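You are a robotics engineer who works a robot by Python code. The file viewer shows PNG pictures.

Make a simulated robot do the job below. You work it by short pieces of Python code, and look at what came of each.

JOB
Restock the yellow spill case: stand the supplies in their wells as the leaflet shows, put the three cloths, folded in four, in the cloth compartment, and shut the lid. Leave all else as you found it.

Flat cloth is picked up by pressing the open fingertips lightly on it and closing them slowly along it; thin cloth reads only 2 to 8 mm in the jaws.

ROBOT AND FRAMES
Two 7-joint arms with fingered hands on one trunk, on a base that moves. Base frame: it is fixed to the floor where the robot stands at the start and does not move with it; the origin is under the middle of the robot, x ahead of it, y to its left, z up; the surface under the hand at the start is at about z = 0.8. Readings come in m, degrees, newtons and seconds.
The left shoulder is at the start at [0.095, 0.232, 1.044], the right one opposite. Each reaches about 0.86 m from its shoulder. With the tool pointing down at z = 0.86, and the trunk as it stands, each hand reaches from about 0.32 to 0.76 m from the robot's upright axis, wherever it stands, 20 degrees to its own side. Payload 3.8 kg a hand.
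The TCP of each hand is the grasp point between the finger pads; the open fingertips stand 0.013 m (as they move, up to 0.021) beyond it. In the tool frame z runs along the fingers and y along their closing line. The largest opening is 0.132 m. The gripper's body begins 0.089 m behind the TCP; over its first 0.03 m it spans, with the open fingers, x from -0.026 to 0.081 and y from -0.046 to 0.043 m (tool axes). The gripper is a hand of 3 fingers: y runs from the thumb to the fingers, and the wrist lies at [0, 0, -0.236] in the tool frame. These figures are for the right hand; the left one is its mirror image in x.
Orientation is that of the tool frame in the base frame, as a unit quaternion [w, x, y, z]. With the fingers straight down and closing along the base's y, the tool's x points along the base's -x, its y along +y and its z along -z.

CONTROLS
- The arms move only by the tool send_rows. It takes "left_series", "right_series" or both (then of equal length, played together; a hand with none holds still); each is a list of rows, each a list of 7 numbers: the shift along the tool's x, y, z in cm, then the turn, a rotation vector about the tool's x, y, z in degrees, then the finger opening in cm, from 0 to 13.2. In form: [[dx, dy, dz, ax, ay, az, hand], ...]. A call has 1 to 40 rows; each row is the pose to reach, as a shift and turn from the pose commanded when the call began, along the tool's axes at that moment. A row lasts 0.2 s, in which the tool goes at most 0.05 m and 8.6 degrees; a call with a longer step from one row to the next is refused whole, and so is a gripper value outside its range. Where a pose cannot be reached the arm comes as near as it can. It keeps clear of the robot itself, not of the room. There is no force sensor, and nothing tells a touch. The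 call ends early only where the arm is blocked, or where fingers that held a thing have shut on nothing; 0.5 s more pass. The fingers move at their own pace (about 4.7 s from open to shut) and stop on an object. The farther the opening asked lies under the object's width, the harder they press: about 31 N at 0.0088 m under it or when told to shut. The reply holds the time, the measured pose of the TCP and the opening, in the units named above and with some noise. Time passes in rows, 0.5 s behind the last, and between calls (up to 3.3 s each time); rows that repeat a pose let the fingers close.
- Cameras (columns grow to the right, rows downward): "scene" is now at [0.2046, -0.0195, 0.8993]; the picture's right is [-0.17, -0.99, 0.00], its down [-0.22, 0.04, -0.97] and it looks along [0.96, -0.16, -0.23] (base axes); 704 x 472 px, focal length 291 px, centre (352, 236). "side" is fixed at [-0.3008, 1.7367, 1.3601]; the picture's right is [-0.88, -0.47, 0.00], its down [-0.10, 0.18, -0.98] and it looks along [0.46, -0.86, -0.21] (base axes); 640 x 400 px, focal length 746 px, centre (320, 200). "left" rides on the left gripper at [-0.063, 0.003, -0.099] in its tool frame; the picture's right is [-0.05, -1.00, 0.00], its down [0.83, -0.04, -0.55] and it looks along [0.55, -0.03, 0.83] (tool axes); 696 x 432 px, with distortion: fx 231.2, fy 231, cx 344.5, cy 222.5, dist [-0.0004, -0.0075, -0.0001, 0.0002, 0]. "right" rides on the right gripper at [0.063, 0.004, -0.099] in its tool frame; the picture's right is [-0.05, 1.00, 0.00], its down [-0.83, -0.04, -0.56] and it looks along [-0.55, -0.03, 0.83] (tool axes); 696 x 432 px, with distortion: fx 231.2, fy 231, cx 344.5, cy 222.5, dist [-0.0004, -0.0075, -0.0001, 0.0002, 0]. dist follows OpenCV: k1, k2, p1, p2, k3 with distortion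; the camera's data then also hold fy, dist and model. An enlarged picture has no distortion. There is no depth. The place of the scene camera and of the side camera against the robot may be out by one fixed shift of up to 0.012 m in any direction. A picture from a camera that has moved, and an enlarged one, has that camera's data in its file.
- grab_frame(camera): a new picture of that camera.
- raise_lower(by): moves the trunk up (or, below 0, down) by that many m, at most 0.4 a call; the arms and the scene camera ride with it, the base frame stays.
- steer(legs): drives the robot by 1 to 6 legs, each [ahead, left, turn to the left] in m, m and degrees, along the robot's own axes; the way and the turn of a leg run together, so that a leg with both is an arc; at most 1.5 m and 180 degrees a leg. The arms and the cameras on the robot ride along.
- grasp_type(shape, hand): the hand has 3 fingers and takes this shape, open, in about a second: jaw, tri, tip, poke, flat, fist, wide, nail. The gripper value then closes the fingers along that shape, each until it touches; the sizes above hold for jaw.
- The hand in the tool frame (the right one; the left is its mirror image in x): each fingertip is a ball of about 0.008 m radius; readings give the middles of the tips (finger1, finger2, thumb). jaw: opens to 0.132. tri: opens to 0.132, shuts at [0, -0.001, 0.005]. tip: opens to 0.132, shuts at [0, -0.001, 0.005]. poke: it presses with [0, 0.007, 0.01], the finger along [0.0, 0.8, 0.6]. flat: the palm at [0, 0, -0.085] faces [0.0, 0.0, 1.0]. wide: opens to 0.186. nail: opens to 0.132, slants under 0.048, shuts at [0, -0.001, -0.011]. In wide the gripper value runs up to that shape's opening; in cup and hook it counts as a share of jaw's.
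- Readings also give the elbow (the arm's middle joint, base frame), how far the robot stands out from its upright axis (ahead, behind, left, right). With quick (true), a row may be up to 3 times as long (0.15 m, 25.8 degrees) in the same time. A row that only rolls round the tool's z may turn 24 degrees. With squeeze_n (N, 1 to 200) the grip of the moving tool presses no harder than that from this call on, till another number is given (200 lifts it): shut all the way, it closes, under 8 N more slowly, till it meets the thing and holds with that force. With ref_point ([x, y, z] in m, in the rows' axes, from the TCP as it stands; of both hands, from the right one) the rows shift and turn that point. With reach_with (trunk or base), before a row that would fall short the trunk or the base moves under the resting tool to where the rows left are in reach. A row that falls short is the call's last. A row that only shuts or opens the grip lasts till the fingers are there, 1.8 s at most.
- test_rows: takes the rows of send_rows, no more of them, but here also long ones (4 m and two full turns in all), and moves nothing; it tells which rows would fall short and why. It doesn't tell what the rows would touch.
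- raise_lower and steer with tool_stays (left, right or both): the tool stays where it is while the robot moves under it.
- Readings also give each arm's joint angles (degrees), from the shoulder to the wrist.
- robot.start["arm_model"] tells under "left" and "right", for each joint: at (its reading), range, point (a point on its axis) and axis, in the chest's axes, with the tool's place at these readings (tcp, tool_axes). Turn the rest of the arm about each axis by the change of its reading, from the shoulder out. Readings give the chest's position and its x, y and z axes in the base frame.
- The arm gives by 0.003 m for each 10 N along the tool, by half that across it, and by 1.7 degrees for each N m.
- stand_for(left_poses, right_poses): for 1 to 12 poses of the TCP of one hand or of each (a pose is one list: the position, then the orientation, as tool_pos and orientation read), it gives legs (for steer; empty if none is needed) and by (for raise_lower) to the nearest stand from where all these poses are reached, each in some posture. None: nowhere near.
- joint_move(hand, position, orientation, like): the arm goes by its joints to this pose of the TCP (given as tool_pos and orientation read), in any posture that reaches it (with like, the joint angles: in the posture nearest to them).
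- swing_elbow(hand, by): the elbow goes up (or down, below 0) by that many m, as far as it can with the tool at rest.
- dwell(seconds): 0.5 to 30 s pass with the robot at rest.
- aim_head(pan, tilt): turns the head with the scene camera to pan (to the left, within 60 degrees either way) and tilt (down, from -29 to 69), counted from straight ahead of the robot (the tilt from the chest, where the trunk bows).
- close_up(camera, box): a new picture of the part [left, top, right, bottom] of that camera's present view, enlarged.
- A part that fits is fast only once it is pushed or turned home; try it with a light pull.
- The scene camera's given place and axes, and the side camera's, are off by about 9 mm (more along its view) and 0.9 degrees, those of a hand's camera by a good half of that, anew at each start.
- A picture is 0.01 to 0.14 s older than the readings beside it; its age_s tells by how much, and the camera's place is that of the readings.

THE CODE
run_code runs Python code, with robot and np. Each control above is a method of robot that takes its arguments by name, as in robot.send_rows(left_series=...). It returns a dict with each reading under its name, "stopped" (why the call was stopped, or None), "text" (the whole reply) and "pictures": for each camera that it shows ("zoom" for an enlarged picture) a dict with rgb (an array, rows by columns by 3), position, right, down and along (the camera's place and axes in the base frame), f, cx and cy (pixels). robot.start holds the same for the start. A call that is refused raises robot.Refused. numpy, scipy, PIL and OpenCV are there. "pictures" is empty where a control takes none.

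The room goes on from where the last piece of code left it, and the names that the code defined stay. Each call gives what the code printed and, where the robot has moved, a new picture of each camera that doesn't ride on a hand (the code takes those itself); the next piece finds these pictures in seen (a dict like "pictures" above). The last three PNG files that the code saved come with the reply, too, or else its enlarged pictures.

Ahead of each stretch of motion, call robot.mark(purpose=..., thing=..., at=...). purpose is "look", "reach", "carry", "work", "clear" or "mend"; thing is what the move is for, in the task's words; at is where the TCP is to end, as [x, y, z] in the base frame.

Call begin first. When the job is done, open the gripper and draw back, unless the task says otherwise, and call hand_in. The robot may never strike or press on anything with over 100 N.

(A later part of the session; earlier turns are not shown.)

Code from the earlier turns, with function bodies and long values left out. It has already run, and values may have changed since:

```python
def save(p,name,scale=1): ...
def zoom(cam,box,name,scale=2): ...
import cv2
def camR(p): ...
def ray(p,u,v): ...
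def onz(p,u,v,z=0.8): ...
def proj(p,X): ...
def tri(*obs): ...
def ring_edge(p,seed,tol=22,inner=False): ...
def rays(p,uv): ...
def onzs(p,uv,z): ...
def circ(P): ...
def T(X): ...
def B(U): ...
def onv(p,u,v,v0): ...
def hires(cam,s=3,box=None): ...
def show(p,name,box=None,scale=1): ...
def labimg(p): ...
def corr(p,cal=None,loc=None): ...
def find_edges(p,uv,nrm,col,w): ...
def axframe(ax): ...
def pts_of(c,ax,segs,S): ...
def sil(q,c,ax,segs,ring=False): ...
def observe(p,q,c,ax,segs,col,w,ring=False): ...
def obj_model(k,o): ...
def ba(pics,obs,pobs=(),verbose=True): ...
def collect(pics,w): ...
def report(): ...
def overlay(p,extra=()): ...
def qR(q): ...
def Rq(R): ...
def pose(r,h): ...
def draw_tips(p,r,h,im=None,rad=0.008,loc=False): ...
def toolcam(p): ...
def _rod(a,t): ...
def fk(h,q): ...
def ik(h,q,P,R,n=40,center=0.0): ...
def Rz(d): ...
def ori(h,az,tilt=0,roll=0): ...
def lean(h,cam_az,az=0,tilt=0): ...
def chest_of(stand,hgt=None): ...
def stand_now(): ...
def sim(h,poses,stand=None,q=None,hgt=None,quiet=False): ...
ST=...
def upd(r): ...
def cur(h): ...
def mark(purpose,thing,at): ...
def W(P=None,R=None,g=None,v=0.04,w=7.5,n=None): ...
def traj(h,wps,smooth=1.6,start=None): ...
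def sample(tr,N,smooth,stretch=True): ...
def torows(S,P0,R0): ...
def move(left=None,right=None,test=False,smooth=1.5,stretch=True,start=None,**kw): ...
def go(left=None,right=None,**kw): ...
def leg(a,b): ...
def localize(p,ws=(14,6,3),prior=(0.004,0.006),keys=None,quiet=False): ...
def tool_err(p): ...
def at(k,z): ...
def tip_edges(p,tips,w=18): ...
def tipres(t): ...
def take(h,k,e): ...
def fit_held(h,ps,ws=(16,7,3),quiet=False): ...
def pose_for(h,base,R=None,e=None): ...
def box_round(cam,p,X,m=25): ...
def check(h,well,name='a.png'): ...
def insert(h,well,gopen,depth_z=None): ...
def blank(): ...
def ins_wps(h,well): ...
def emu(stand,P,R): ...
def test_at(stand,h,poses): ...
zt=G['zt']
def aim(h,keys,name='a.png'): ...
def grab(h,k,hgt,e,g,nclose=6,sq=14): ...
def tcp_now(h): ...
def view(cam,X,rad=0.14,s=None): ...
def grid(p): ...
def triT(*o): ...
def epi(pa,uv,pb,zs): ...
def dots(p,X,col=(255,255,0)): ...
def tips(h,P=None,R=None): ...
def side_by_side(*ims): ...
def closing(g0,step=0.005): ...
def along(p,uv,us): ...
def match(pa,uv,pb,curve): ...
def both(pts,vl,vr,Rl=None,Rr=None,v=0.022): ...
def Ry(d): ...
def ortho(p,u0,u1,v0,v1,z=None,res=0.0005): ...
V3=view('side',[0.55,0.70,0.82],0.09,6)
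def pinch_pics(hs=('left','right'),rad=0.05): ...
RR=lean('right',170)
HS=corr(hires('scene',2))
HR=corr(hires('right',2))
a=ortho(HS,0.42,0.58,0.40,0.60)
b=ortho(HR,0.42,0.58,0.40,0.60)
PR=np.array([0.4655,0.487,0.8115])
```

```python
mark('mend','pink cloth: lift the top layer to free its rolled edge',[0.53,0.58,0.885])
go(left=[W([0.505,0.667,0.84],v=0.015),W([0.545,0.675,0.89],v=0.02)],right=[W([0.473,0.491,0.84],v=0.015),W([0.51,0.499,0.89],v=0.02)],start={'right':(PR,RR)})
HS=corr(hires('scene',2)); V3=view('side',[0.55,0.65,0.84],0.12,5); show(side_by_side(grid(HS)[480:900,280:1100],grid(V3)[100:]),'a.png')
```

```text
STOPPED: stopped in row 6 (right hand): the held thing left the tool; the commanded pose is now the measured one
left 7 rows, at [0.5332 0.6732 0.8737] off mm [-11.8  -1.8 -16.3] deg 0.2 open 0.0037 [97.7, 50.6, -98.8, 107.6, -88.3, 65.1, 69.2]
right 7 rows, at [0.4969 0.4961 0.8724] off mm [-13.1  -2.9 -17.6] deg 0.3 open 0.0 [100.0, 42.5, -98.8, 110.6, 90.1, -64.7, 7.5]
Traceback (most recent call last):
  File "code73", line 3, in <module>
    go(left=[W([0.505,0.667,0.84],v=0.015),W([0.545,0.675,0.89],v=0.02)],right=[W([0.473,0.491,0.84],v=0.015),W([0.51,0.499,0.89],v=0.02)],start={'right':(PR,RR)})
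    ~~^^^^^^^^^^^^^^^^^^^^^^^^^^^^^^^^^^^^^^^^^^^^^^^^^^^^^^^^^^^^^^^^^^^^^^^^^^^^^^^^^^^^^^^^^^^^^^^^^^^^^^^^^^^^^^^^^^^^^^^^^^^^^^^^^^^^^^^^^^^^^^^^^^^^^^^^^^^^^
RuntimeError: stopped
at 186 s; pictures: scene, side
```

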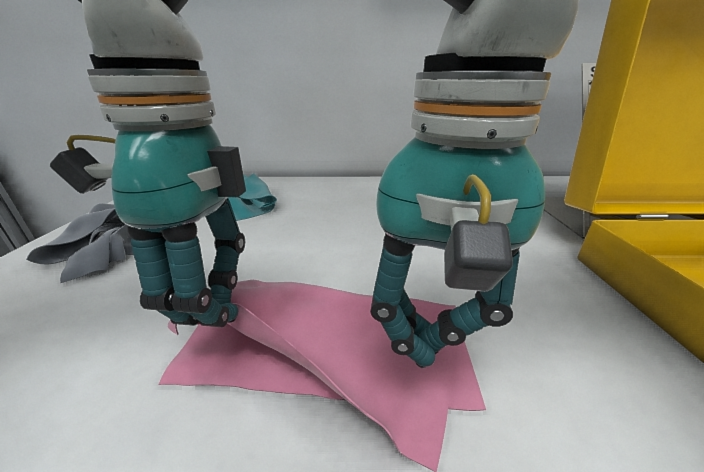

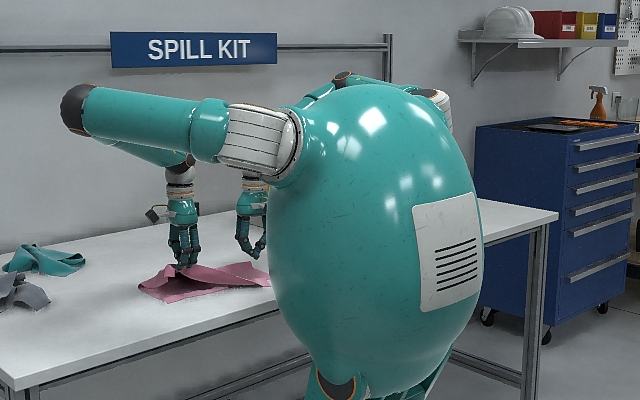

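```python
HS=corr(hires('scene',2)); HR=corr(hires('right',2)); V3=view('side',[0.55,0.65,0.84],0.12,5); V1=view('left',[0.54,0.70,0.85],0.08,2)
show(np.vstack([np.pad(i,((0,0),(0,1350-i.shape[1]),(0,0))) for i in (side_by_side(ortho(HS,0.42,0.66,0.40,0.76),ortho(HR,0.42,0.66,0.40,0.70)),side_by_side(grid(V3)[150:],grid(V1)))]),'a.png')
```

```text
at 186 s; pictures: a.png
```

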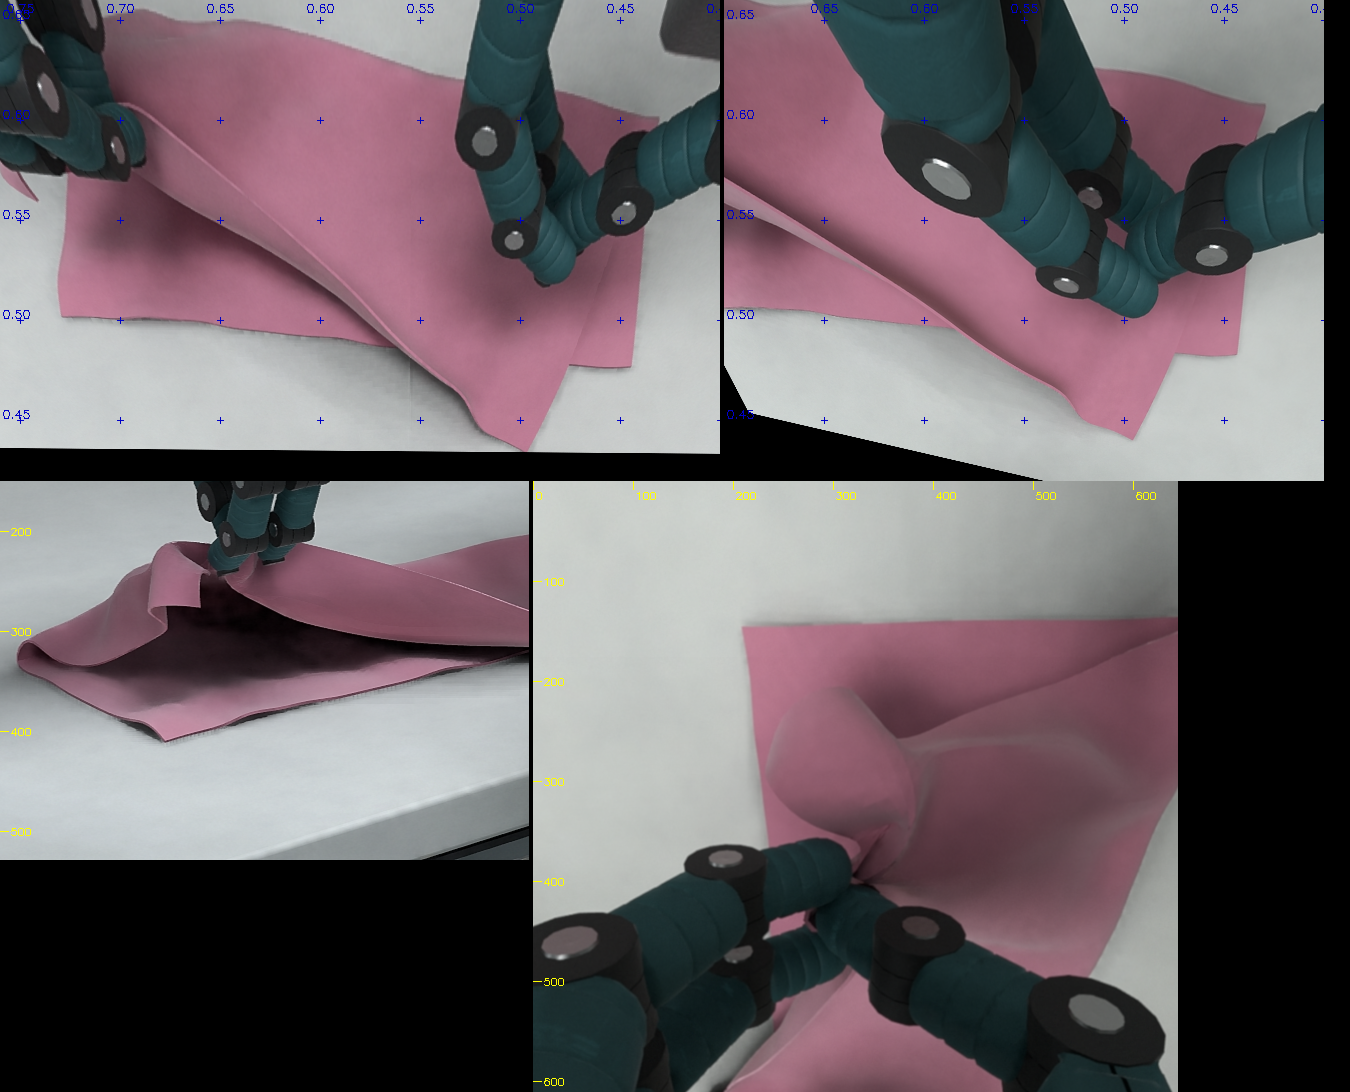

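```python
def dvec(az): return np.array([np.cos(np.radians(az)),np.sin(np.radians(az)),0])
E=np.array([0.4485,0.5135,0]); PR=E+0.010*dvec(-28)+[0,0,0.8137]; RR=lean('right',242)
mark('mend','pink cloth: pinch the top layer',PR)
go(right=[W(PR+[0,0,0.025],RR,0.032,w=8.3),W(PR,v=0.012),W(n=1)]+closing(0.032),smooth=1.0,squeeze_n=25)
print(ST['right_fingertips']); show(pinch_pics(),'a.png')
```

```text
right 21 rows, at [0.4578 0.5088 0.8158] off mm [0.4 0.  2.1] deg 0.1 open 0.0071 [96.3, 36.5, -103.9, 112.9, 80.8, -60.3, -54.2]
[[0.0122, 0.0063, 0.0031], [-0.0123, 0.0083, 0.0033], [-0.0002, -0.0034, 0.0002]]
at 191 s; pictures: scene, side, a.png
```

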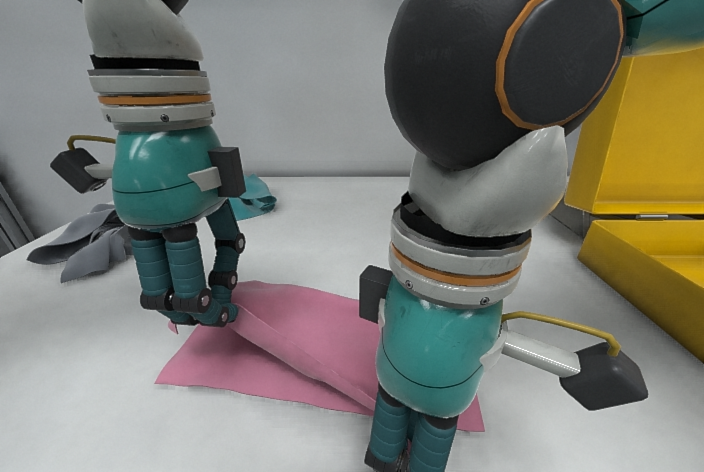

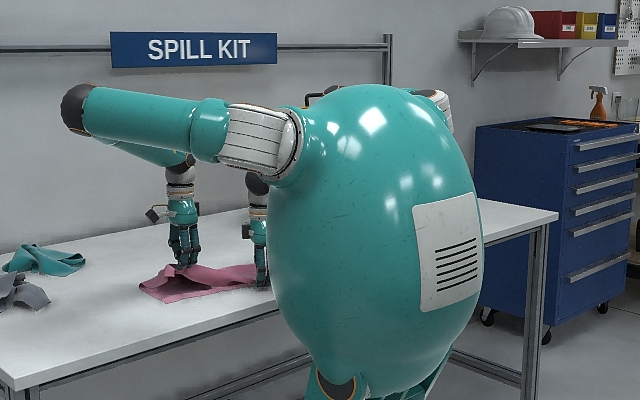

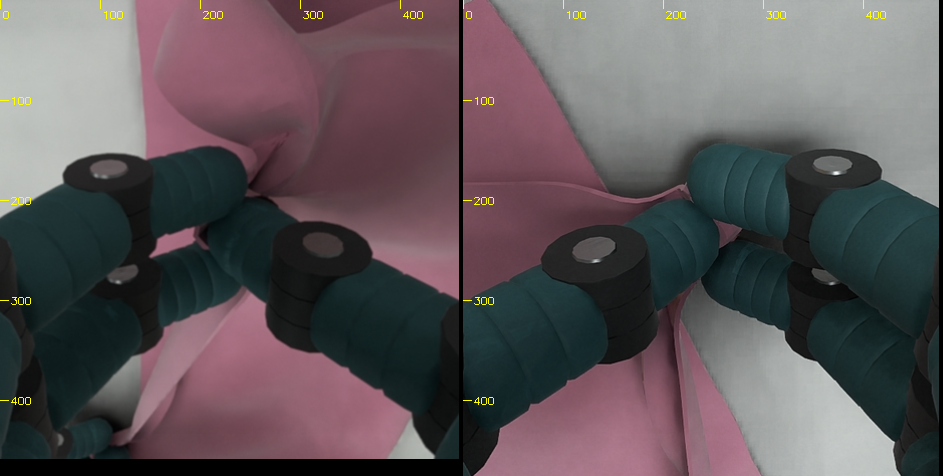

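```python
mark('mend','pink cloth: lift the top layer',[0.55,0.58,0.90])
go(right=[W([0.465,0.505,0.84],v=0.015),W([0.53,0.482,0.90],lean('right',260),v=0.02)],left=[W([0.565,0.678,0.90],v=0.02)],start={'right':(PR,RR)})
HS=corr(hires('scene',2)); V3=view('side',[0.55,0.65,0.84],0.12,5); show(side_by_side(grid(HS)[480:944,280:1100],grid(V3)[100:]),'a.png')
```

```text
left 8 rows, at [0.5648 0.6778 0.9   ] off mm [-0.2 -0.2  0. ] deg 0.1 open 0.0037 [99.3, 50.9, -96.5, 101.6, -83.7, 68.3, 62.4]
right 8 rows, at [0.5301 0.4818 0.9009] off mm [ 0.1 -0.2  0.9] deg 0.4 open 0.0058 [102.9, 45.2, -98.3, 105.8, 96.4, -66.2, -91.3]
at 194 s; pictures: scene, side, a.png
```

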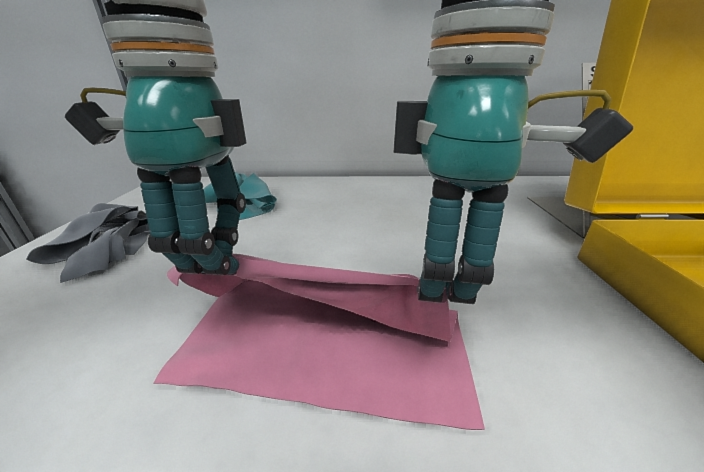

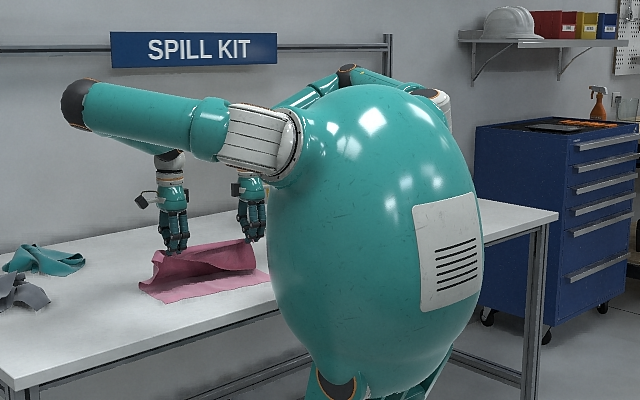

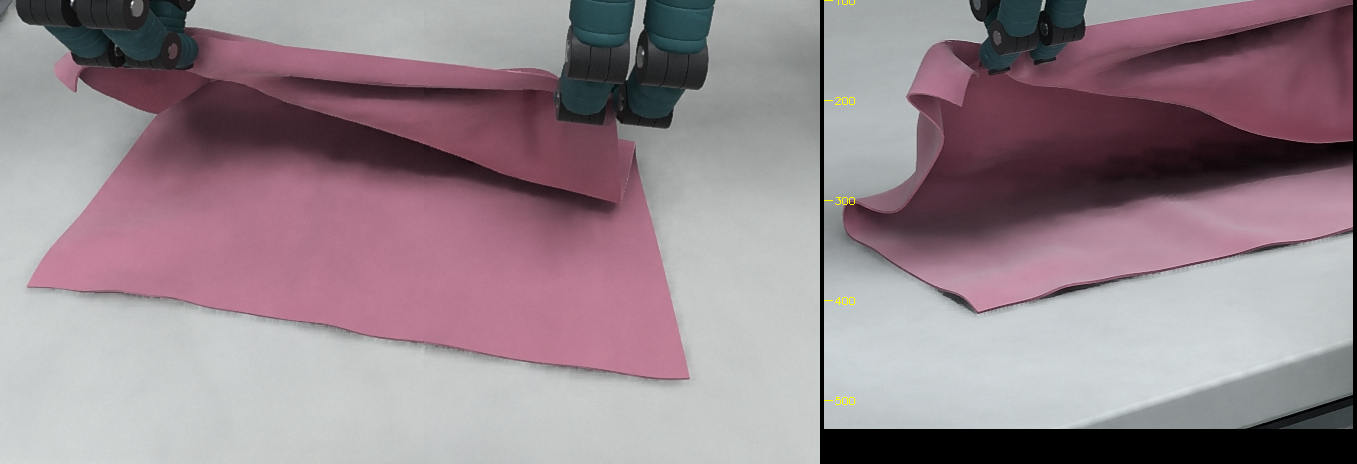

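```python
Hc=T(onzs(HS,[(308,767),(969,858),(915,622),(440,592)],zt+0.002)); print(Hc)
O=Hc[1].copy(); bv=(Hc[0]-Hc[1])/np.linalg.norm(Hc[0]-Hc[1]); av=np.array([bv[1],-bv[0],0]); azc=np.degrees(np.arctan2(av[1],av[0])); print(azc)
def C(a,b,z): X=O+a*av+b*bv; X[2]=z; return X
zs=0.811   # TCP height that matches cloth on the bench
def arc(F,r,angs): return [(F-r*np.cos(np.radians(t)),zs+r*np.sin(np.radians(t))) for t in angs]
bl,br=0.229,0.024
al=arc(0.146,0.126,[100,75,50,28]); ar=arc(0.146,0.098,[103,76,52,33])
wl=[W(C(a,bl+d,z),lean('left',90+azc),v=0.02) for (a,z),d in zip(al,[0,0.004,0.012,0.018])]
wr=[W(C(a,br+d,z),lean('right',270+azc,180+azc,t),v=0.02,n=n) for (a,z),d,t,n in zip(ar,[0,0.004,0.012,0.018],[0,10,22,33],[6,3,3,3])]
for w,n in zip(wl,[6,3,3,3]): w['n']=n
mark('mend','pink cloth: lay the top layer on the hem',C(0.04,0.13,0.86))
go(left=wl,right=wr)
HS=corr(hires('scene',2)); V3=view('side',[0.53,0.65,0.84],0.12,5); show(side_by_side(grid(HS)[480:944,280:1100],grid(V3)[100:]),'a.png')
HL=corr(hires('left',1.5)); HR=corr(hires('right',1.5));show(side_by_side(grid(HL)[:450,200:850],grid(HR)[:450,200:850]),'b.png')
```

```text
[[0.5041 0.7352 0.8054]
 [0.4628 0.4513 0.8054]
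 [0.5937 0.4301 0.8054]
 [0.6241 0.7223 0.8054]]
-8.28187344282533
left 17 rows, at [0.5336 0.6887 0.8709] off mm [ 0.9 -2.   0.7] deg 0.5 open 0.0034 [96.5, 53.2, -98.7, 108.6, -89.2, 64.6, 65.8]
right 17 rows, at [0.5318 0.4853 0.8639] off mm [-0.2  1.7 -0.5] deg 0.2 open 0.0044 [89.7, 32.4, -92.0, 66.9, 123.2, -87.5, -125.4]
at 198 s; pictures: scene, side, a.png, b.png
```

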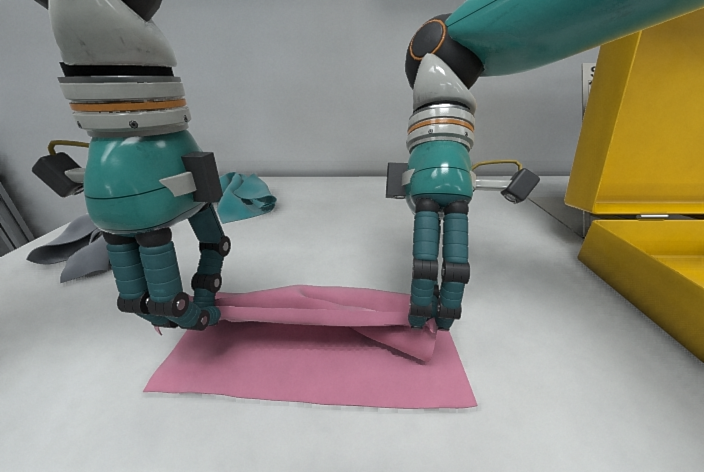

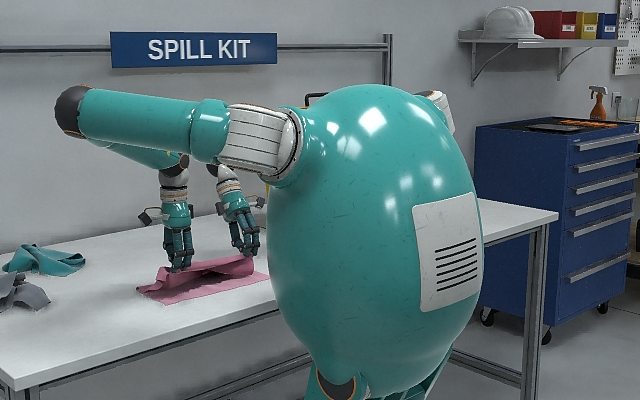

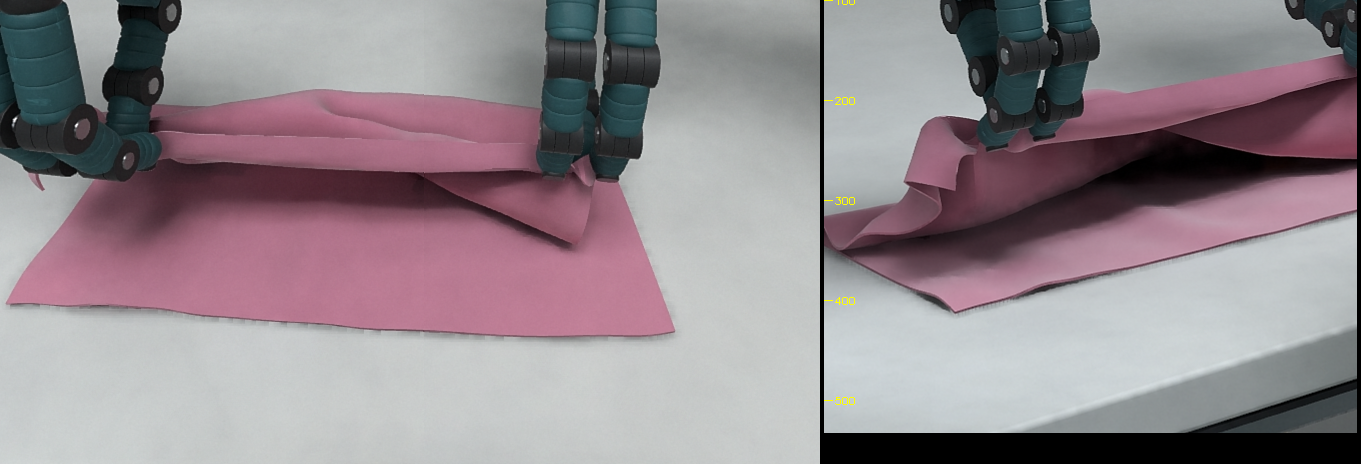

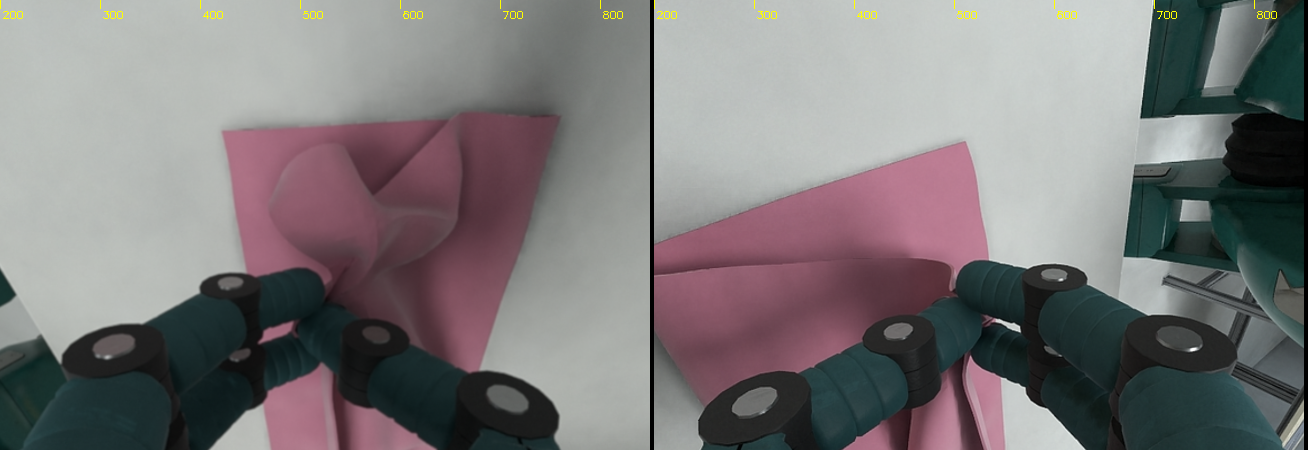

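```python
mark('mend','pink cloth: lay it open and flat',[0.75,0.56,0.83])
go(left=[W([0.56,0.68,0.915],v=0.02),W([0.61,0.672,0.945],v=0.02)],right=[W([0.55,0.475,0.895],v=0.02),W([0.585,0.468,0.92],lean('right',264),v=0.02)])
r=upd(robot.steer(legs=[[0.05,0,0]])); print(stand_now())
go(left=[W([0.715,0.668,0.915],v=0.02),W([0.768,0.665,0.835],lean('left',85,0,4),v=0.02)],right=[W([0.685,0.463,0.895],v=0.02),W([0.733,0.460,0.835],v=0.02)])
HS=corr(hires('scene',2)); show(grid(HS)[380:944,200:1200],'a.png')
```

```text
left 8 rows, at [0.6091 0.6707 0.9441] off mm [-0.9 -1.3 -0.9] deg 0.5 open 0.0027 [101.7, 48.1, -92.9, 90.3, -77.9, 74.2, 51.8]
right 8 rows, at [0.585  0.469  0.9204] off mm [-0.   1.   0.4] deg 0.4 open 0.0041 [102.8, 44.9, -96.5, 94.7, 100.5, -69.4, -106.1]
(np.float64(0.16547762276837896), np.float64(0.551868024407037), np.float64(0.10000000000000142))
left 10 rows, at [0.7686 0.663  0.8349] off mm [ 0.6 -2.  -0.1] deg 0.2 open 0.0027 [91.0, 27.7, -93.7, 50.1, -81.1, 68.0, 34.8]
right 10 rows, at [0.7337 0.4621 0.8354] off mm [0.7 2.1 0.4] deg 0.5 open 0.0041 [92.3, 29.7, -95.7, 58.1, 101.6, -68.7, -128.7]
at 204 s; pictures: scene, side, a.png
```

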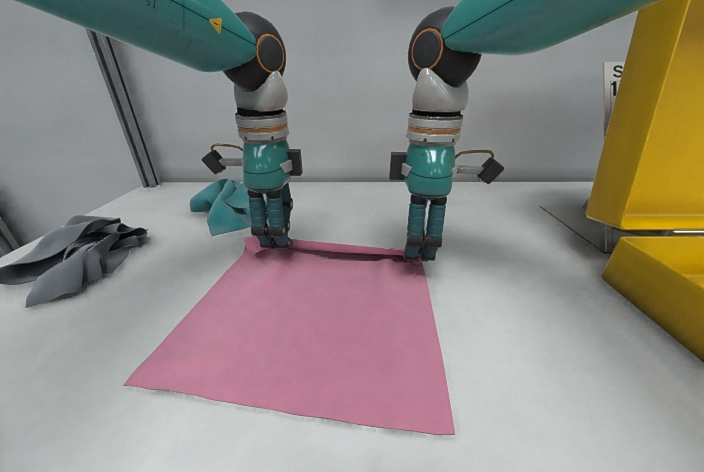

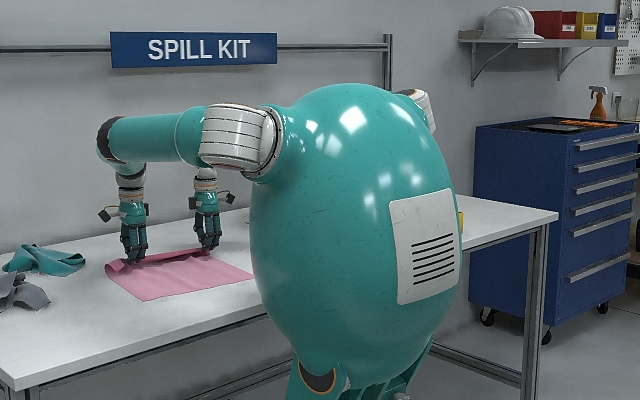

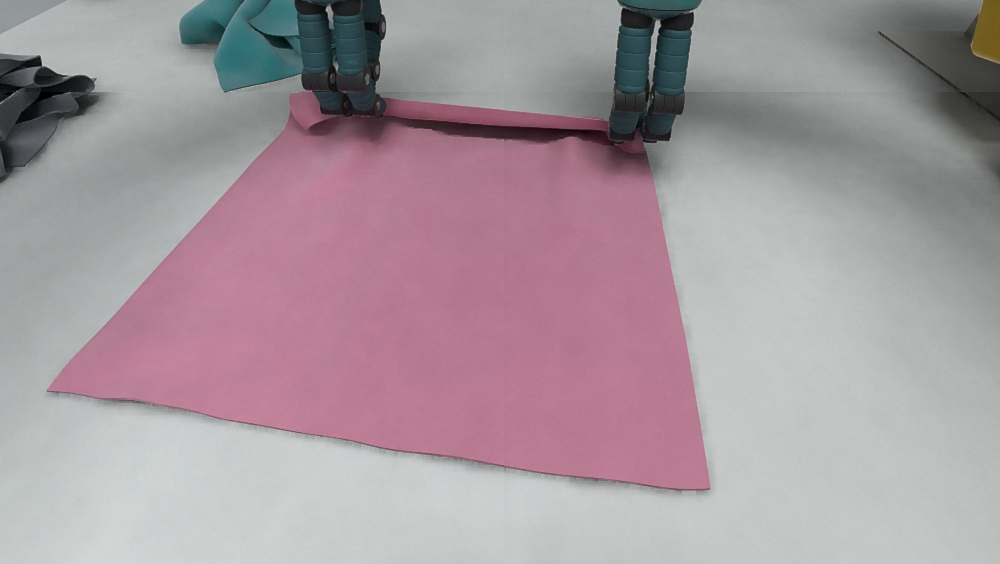

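```python
PL0,RL0=cur('left'); PR0,RR0=cur('right')
mark('clear','pink cloth',[0.78,0.56,0.86])
go(left=[W(PL0+[0.004,0,0],g=0.04,n=5),W(PL0+[0.022,0.012,0.012],lean('left',85,0,10),v=0.01),W(PL0+[0.018,0.025,0.04],v=0.015)],right=[W(PR0+[0.008,0,0],g=0.04,n=5),W(PR0+[0.04,-0.003,0.01],lean('right',264,0,5),v=0.012),W(PR0+[0.04,-0.01,0.04],v=0.015)])
HS=corr(hires('scene',3,[80,200,500,472])); HL=corr(hires('left',2)); HR=corr(hires('right',2))
show(side_by_side(ortho(HL,0.66,0.86,0.58,0.80),ortho(HR,0.66,0.86,0.36,0.58)),'b.png'); show(ortho(HS,0.46,0.86,0.38,0.78,res=0.0007),'a.png')
```

```text
left 12 rows, at [0.7875 0.6901 0.8749] off mm [0.9 2.1 0. ] deg 0.1 open 0.0398 [94.0, 35.5, -94.3, 59.5, -84.6, 64.6, 38.6]
right 12 rows, at [0.774  0.4505 0.8752] off mm [ 0.3 -1.6 -0.2] deg 0.5 open 0.0408 [95.7, 30.0, -95.7, 53.8, 101.3, -68.8, -131.7]
at 208 s; pictures: scene, side, b.png, a.png
```

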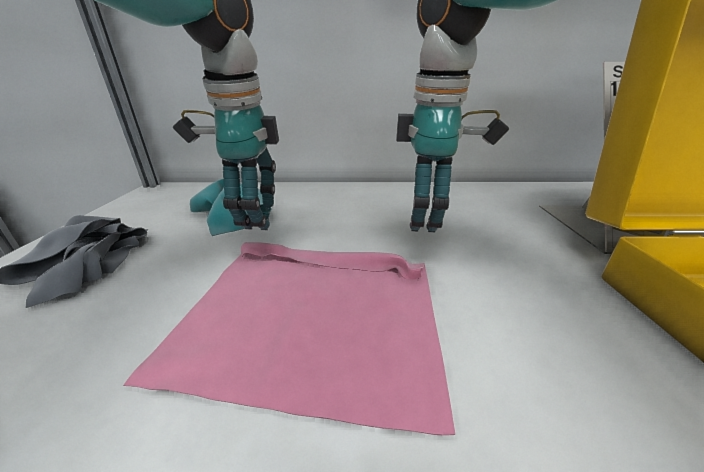

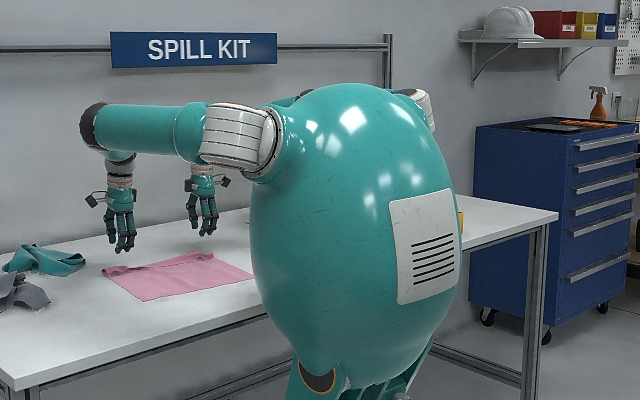

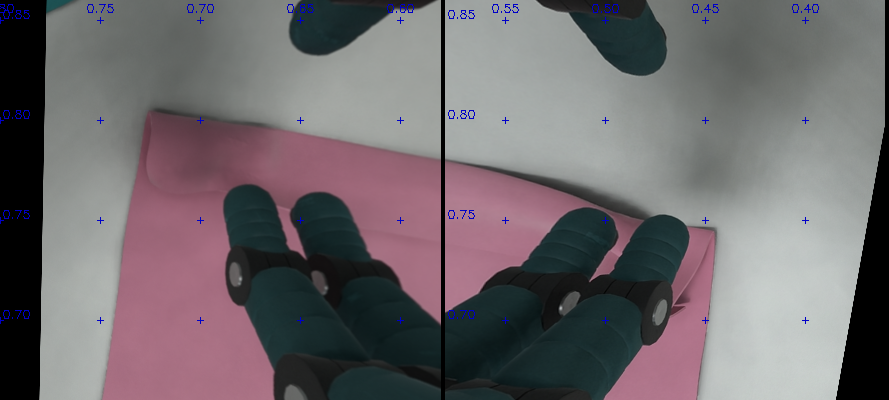

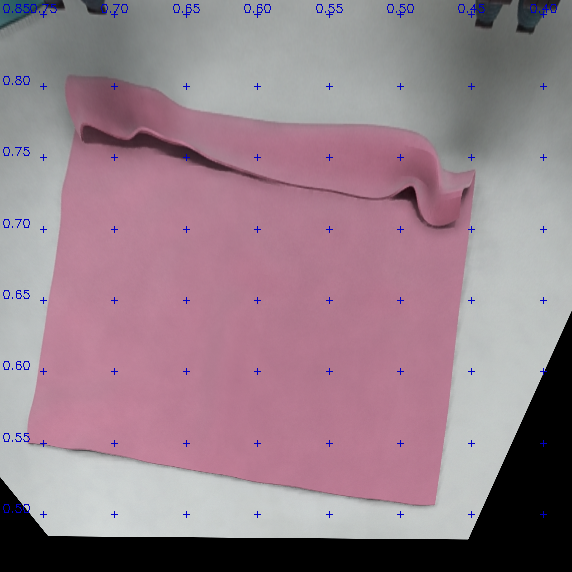

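```python
Va=view('scene',[0.775,0.70,0.81],0.06,6); Vb=view('scene',[0.725,0.485,0.81],0.06,6); Vc=view('side',[0.775,0.70,0.81],0.06,6); Vd=view('side',[0.725,0.485,0.81],0.06,6)
def big(p,k=1.5):
    q=dict(p); q['rgb']=cv2.resize(p['rgb'],None,fx=k,fy=k,interpolation=cv2.INTER_CUBIC); q['f']=p['f']*k; q['cx']=p['cx']*k; q['cy']=p['cy']*k; q.pop('_lab',None); return q
Va,Vb,Vc,Vd=big(Va,1.5),big(Vb,1.3),big(Vc,2.3),big(Vd,2.5)
def vstack(*ims):
    W_=max(i.shape[1] for i in ims); return np.vstack([np.pad(i,((0,4),(0,W_-i.shape[1]),(0,0))) for i in ims])
show(vstack(side_by_side(grid(Va)[150:500],grid(Vb)[150:500]),side_by_side(grid(Vc)[150:500],grid(Vd)[150:500])),'a.png'); print([v['rgb'].shape for v in (Va,Vb,Vc,Vd)])
```

```text
[(686, 686, 3), (656, 656, 3), (678, 678, 3), (692, 692, 3)]
at 208 s; pictures: a.png
```

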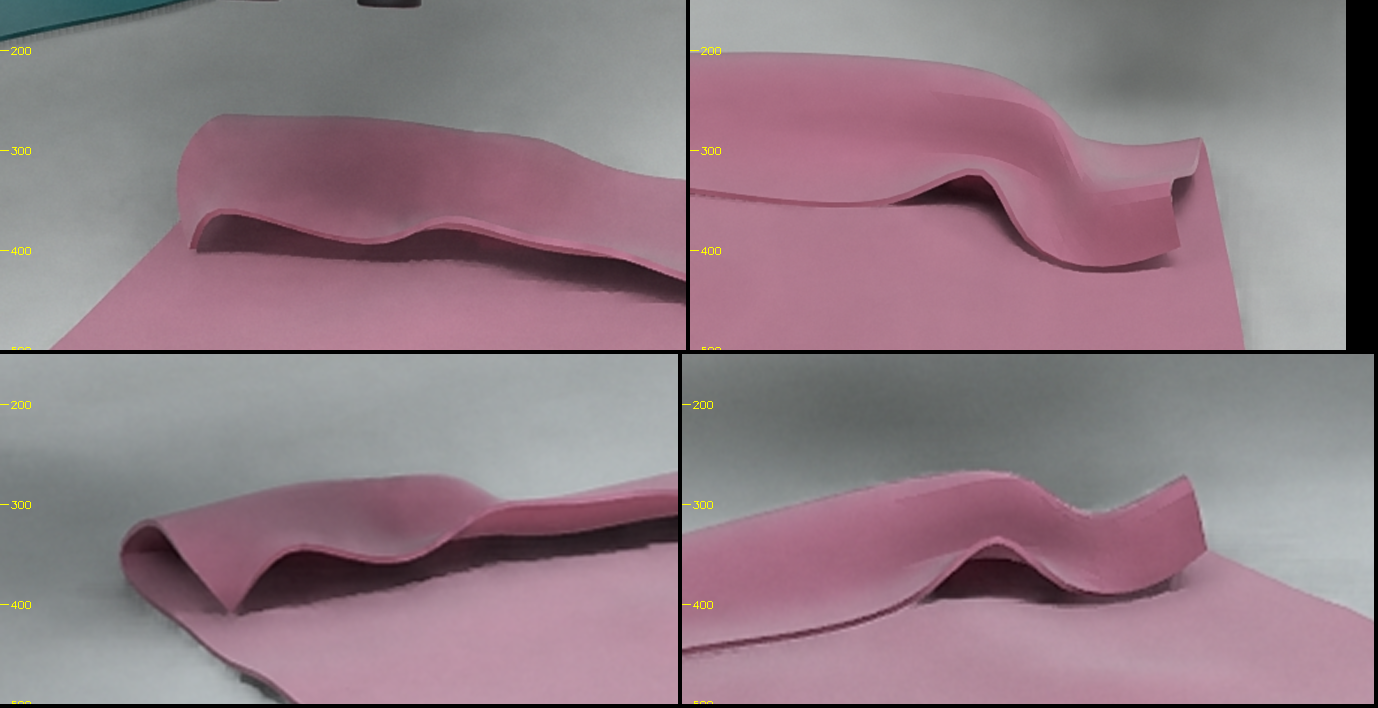

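```python
HS=corr(hires('scene',2)); Hc=T(onzs(HS,[(247,771),(909,869)],zt+0.001)); print(Hc)
def frame(Pr,Pl):
    global O,bv,av,azc,Lw
    O=np.array(Pr,float); d=np.array(Pl,float)-O; d[2]=0; Lw=np.linalg.norm(d); bv=d/Lw; av=np.array([bv[1],-bv[0],0]); azc=np.degrees(np.arctan2(av[1],av[0]))
frame(Hc[1],Hc[0]); print(Lw,azc)
PL=C(0.029,Lw-0.018,0.813); PR=C(0.029,0.020,0.8135); RL=lean('left',90+azc); RR=lean('right',270+azc)
mark('reach','pink cloth: two corners',PL)
go(left=[W(PL+[0.01,0,0.04],RL,0.032),W(PL+[0,0,0.016],v=0.02)],right=[W(PR+[0.01,0,0.04],RR,0.032),W(PR+[0,0,0.016],v=0.02)])
def landing(h,P,R=None,rad=0.06):
    p=corr(hires(h,2,[170,60,520,330])); im=ortho(p,P[0]-rad,P[0]+rad,P[1]-rad,P[1]+rad,z=zt+0.001,res=0.0003)
    for t in tips(h,P,R): cv2.circle(im,(int((P[1]+rad-t[1])/0.0003),int((P[0]+rad-t[0])/0.0003)),5,(255,255,0),-1)
    return im
show(side_by_side(landing('left',PL),landing('right',PR)),'a.png')
```

```text
[[0.5523 0.7632 0.8044]
 [0.5086 0.4757 0.8044]]
0.29090326035565595 -8.644245395632879
left 9 rows, at [0.577  0.7408 0.8285] off mm [-1.3 -0.3 -0.5] deg 0.1 open 0.032 [91.4, 58.1, -102.1, 109.1, -94.0, 60.3, 61.2]
right 9 rows, at [0.5398 0.4904 0.8284] off mm [-0.5 -0.7 -1.1] deg 0.2 open 0.0323 [97.4, 40.1, -103.6, 109.4, 85.3, -60.2, -81.7]
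at 210 s; pictures: scene, side, a.png
```

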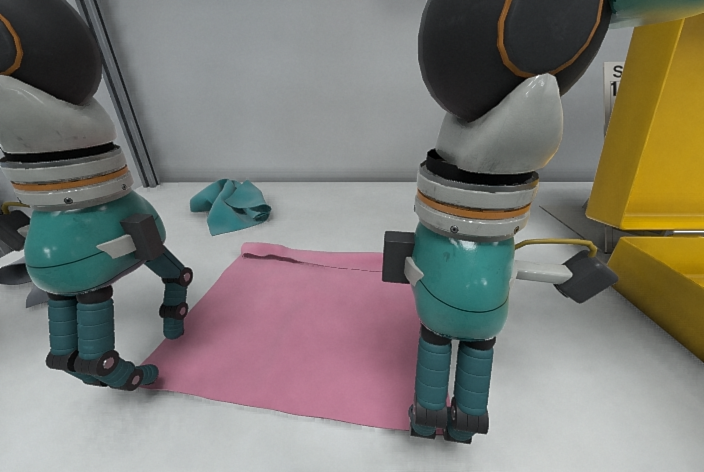

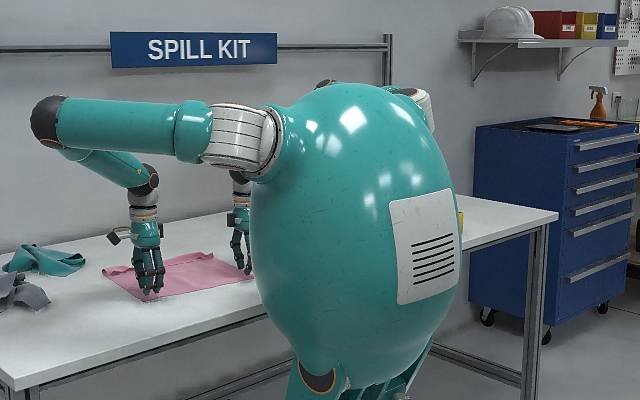

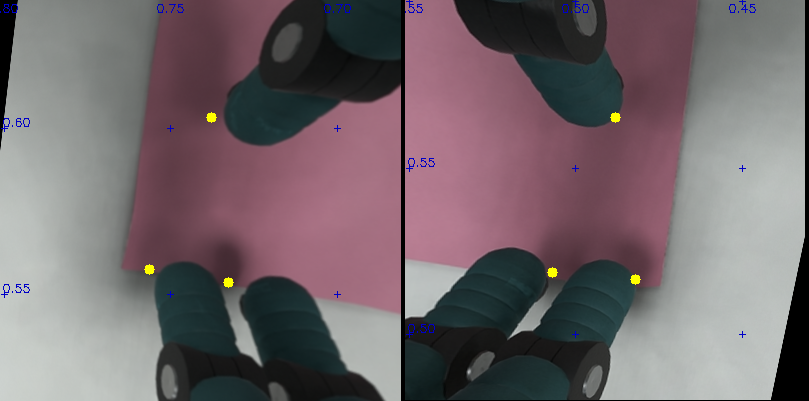

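```python
PL=PL+0.006*av+0.002*bv; PR=PR+0.0045*av-0.001*bv
go(left=[W(PL+[0,0,0.008],v=0.01),W(PL,v=0.008),W(n=1)]+closing(0.032),right=[W(PR+[0,0,0.008],v=0.01),W(PR,v=0.008),W(n=1)]+closing(0.032),smooth=1.0,squeeze_n=25)
print(ST['left_fingertips'],ST['right_fingertips']); show(pinch_pics(),'a.png')
```

```text
left 13 rows, at [0.5849 0.7422 0.8138] off mm [0.3 0.  0.8] deg 0.0 open 0.0061 [89.8, 56.6, -102.3, 106.1, -94.5, 59.3, 59.7]
right 13 rows, at [0.5444 0.4895 0.8149] off mm [-0.2  0.1  1.4] deg 0.0 open 0.0075 [95.9, 39.2, -104.1, 107.4, 84.3, -59.4, -82.7]
[[-0.0118, 0.0058, 0.0031], [0.0117, 0.0069, 0.003], [0.0003, -0.0053, 0.0006]] [[0.0119, 0.0059, 0.0042], [-0.0121, 0.0068, 0.0037], [0.0008, -0.0053, 0.0013]]
at 213 s; pictures: scene, side, a.png
```

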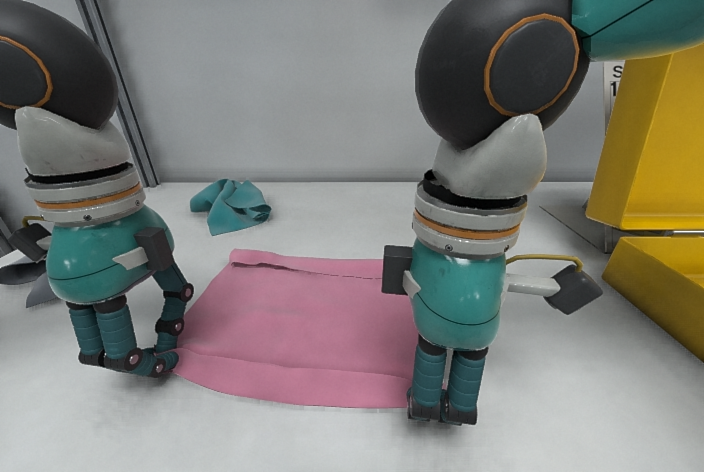

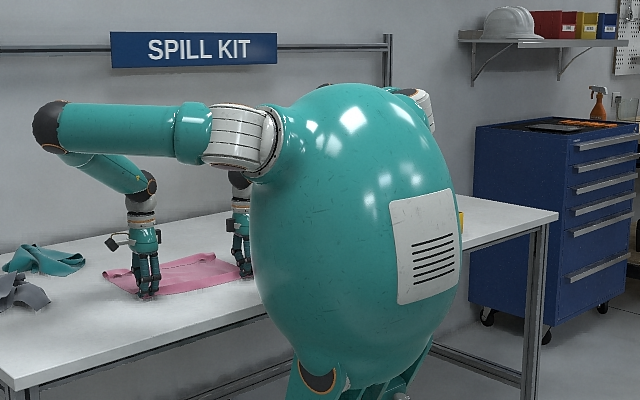

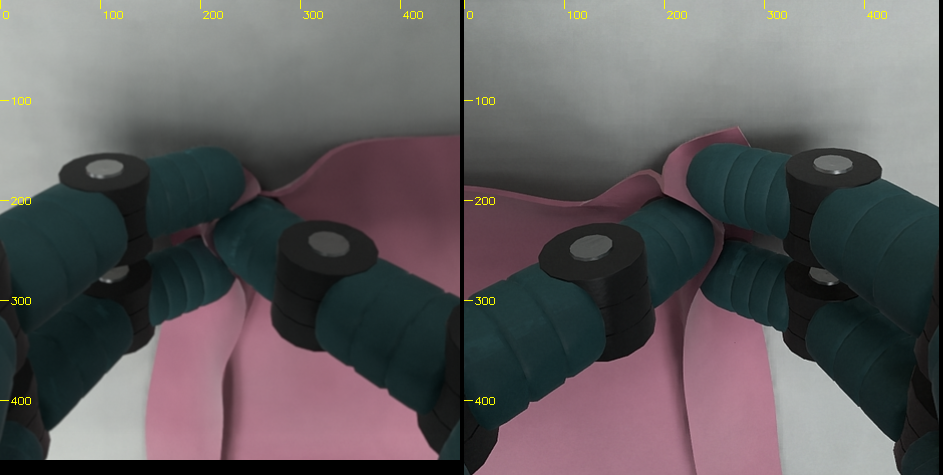

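```python
SEP=np.linalg.norm((PL-PR)[:2])-0.003; print(SEP)
def pair(u,vc,z,az=0,Rl=None,Rr=None,v=0.03,sep=None,**k):
    s=(sep or SEP)/2*dvec(az+90); c=np.array([u,vc,z]); return W(c+s,Rl if Rl is not None else lean('left',90+az),v=v,**k),W(c-s,Rr if Rr is not None else lean('right',270+az),v=v,**k)
def go2(ps,**kw): return go(left=[p[0] for p in ps],right=[p[1] for p in ps],**kw)
c=(PL+PR)/2
mark('work','pink cloth: hang it flat',[0.56,0.57,1.11])
go2([pair(c[0],c[1],0.85,azc,v=0.02),pair(0.58,0.59,1.0,-4),pair(0.555,0.57,1.115,0,lean('left',90,0,8),lean('right',270,0,8))],start={'left':(PL,RL),'right':(PR,RR)})
V3=view('side',[0.56,0.6,0.95],0.2,3); show(grid(V3),'a.png')
```

```text
0.2529076565104189
left 13 rows, at [0.5562 0.6961 1.1153] off mm [ 1.2 -0.4  0.3] deg 0.2 open 0.0058 [121.2, 67.6, -86.6, 117.5, -68.7, 83.2, 73.3]
right 13 rows, at [0.555  0.4428 1.1152] off mm [-0.  -0.7  0.2] deg 0.4 open 0.0071 [122.5, 62.8, -86.9, 116.0, 111.8, -82.3, -103.4]
at 217 s; pictures: scene, side, a.png
```

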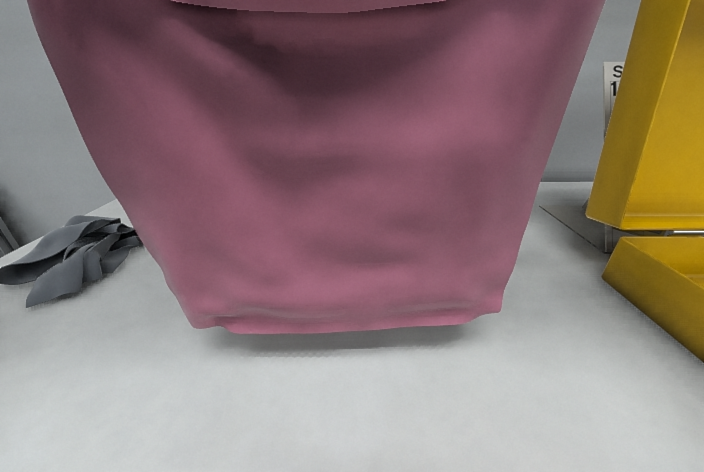

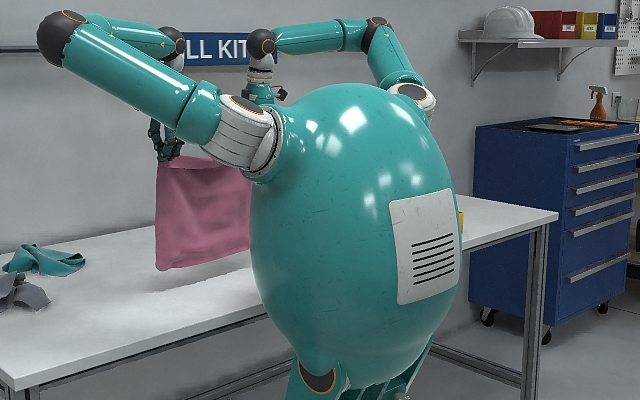

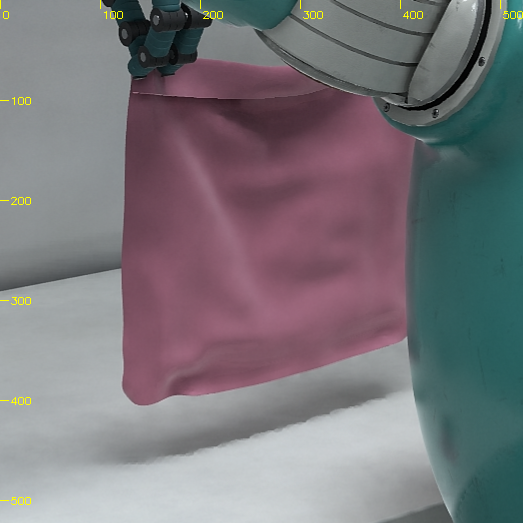

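```python
V1=view('left',[0.57,0.62,0.87],0.12,3); V4=view('right',[0.57,0.50,0.87],0.12,3); V3=big(view('side',[0.56,0.68,0.87],0.06,6),1.5); V2=view('scene',[0.56,0.58,0.87],0.15,1.6)
show(vstack(side_by_side(grid(V1),grid(V4)),side_by_side(grid(V3),grid(V2)[100:450])),'a.png')
```

```text
at 221 s; pictures: a.png
```

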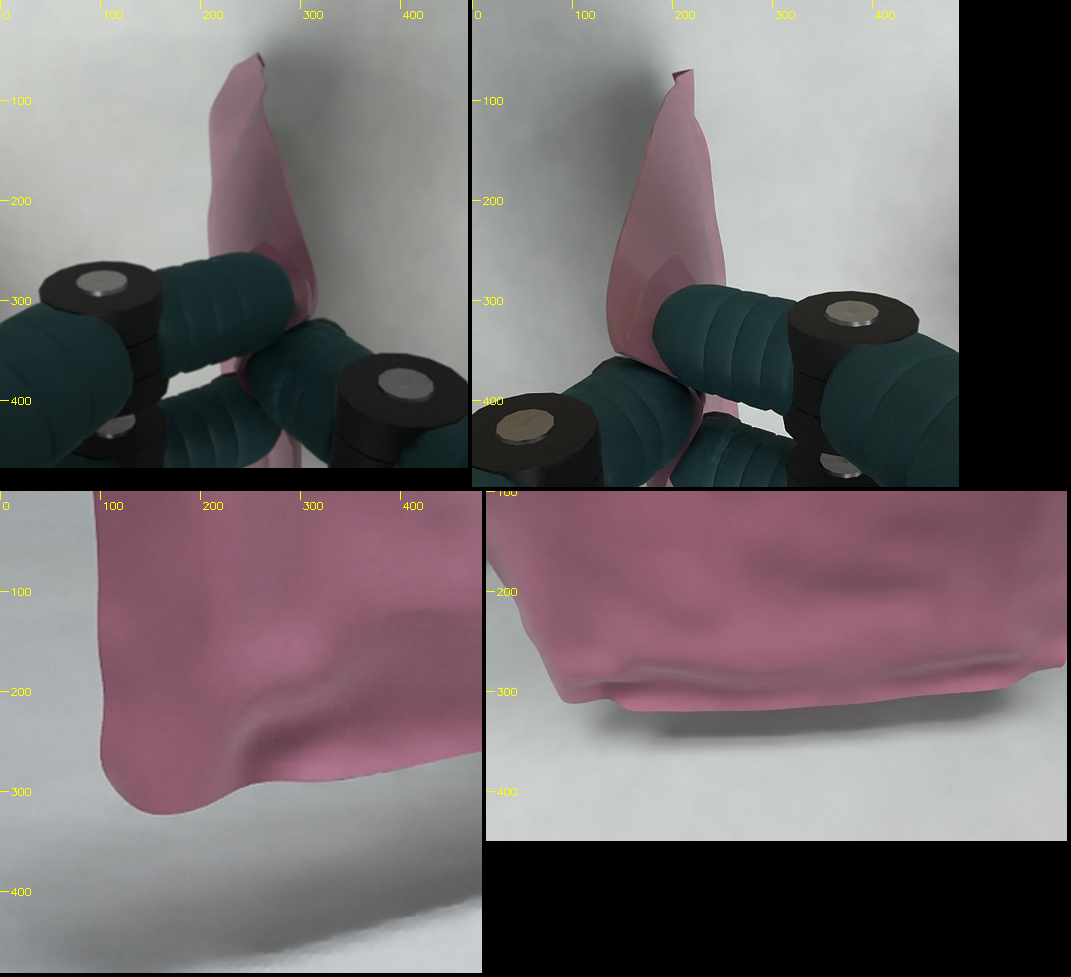

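```python
print(triT((V3,160,322),(V2,86,310)))
for uv in [(250,291),(330,289),(470,263)]: print(match(V3,uv,V2,[(88,311),(122,308),(140,319),(230,319),(400,308),(520,296),(545,281),(578,274)]))
V3b=view('side',[0.56,0.68,1.09],0.05,6); show(grid(big(V3b,1.5)),'a.png')
```

```text
(array([0.57  , 0.6965, 0.8488]), [0.0019, 0.0019])
(array([0.5622, 0.6764, 0.8556]), [0.0001, 0.0001])
(array([0.5588, 0.6547, 0.8519]), [0.0004, 0.0004])
(array([0.5574, 0.6142, 0.8513]), [0.001, 0.001])
at 224 s; pictures: a.png
```

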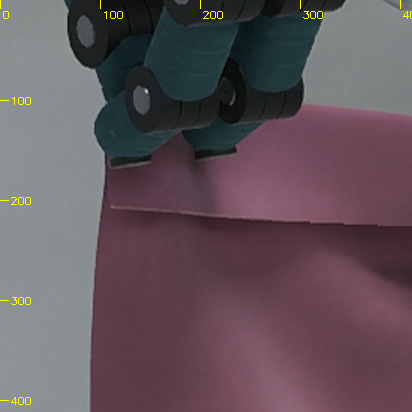

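```python
mark('work','pink cloth: lay the lower half on the bench',[0.685,0.57,0.922])
go2([pair(0.52,0.57,1.08,0,lean('left',90,0,5),lean('right',270,0,5),v=0.02),pair(0.555,0.57,1.052,v=0.02),pair(0.69,0.57,0.922,v=0.022)],smooth=2)
HS=corr(hires('scene',2)); show(grid(HS)[350:944,200:1250],'a.png')
```

```text
left 16 rows, at [0.6899 0.6972 0.9213] off mm [-0.1  0.8 -0.7] deg 0.2 open 0.0058 [99.3, 47.0, -94.9, 82.3, -77.8, 72.6, 52.7]
right 16 rows, at [0.6907 0.4437 0.9224] off mm [0.7 0.2 0.4] deg 0.4 open 0.0071 [101.0, 42.9, -95.9, 80.4, 103.1, -72.0, -124.8]
at 228 s; pictures: scene, side, a.png
```

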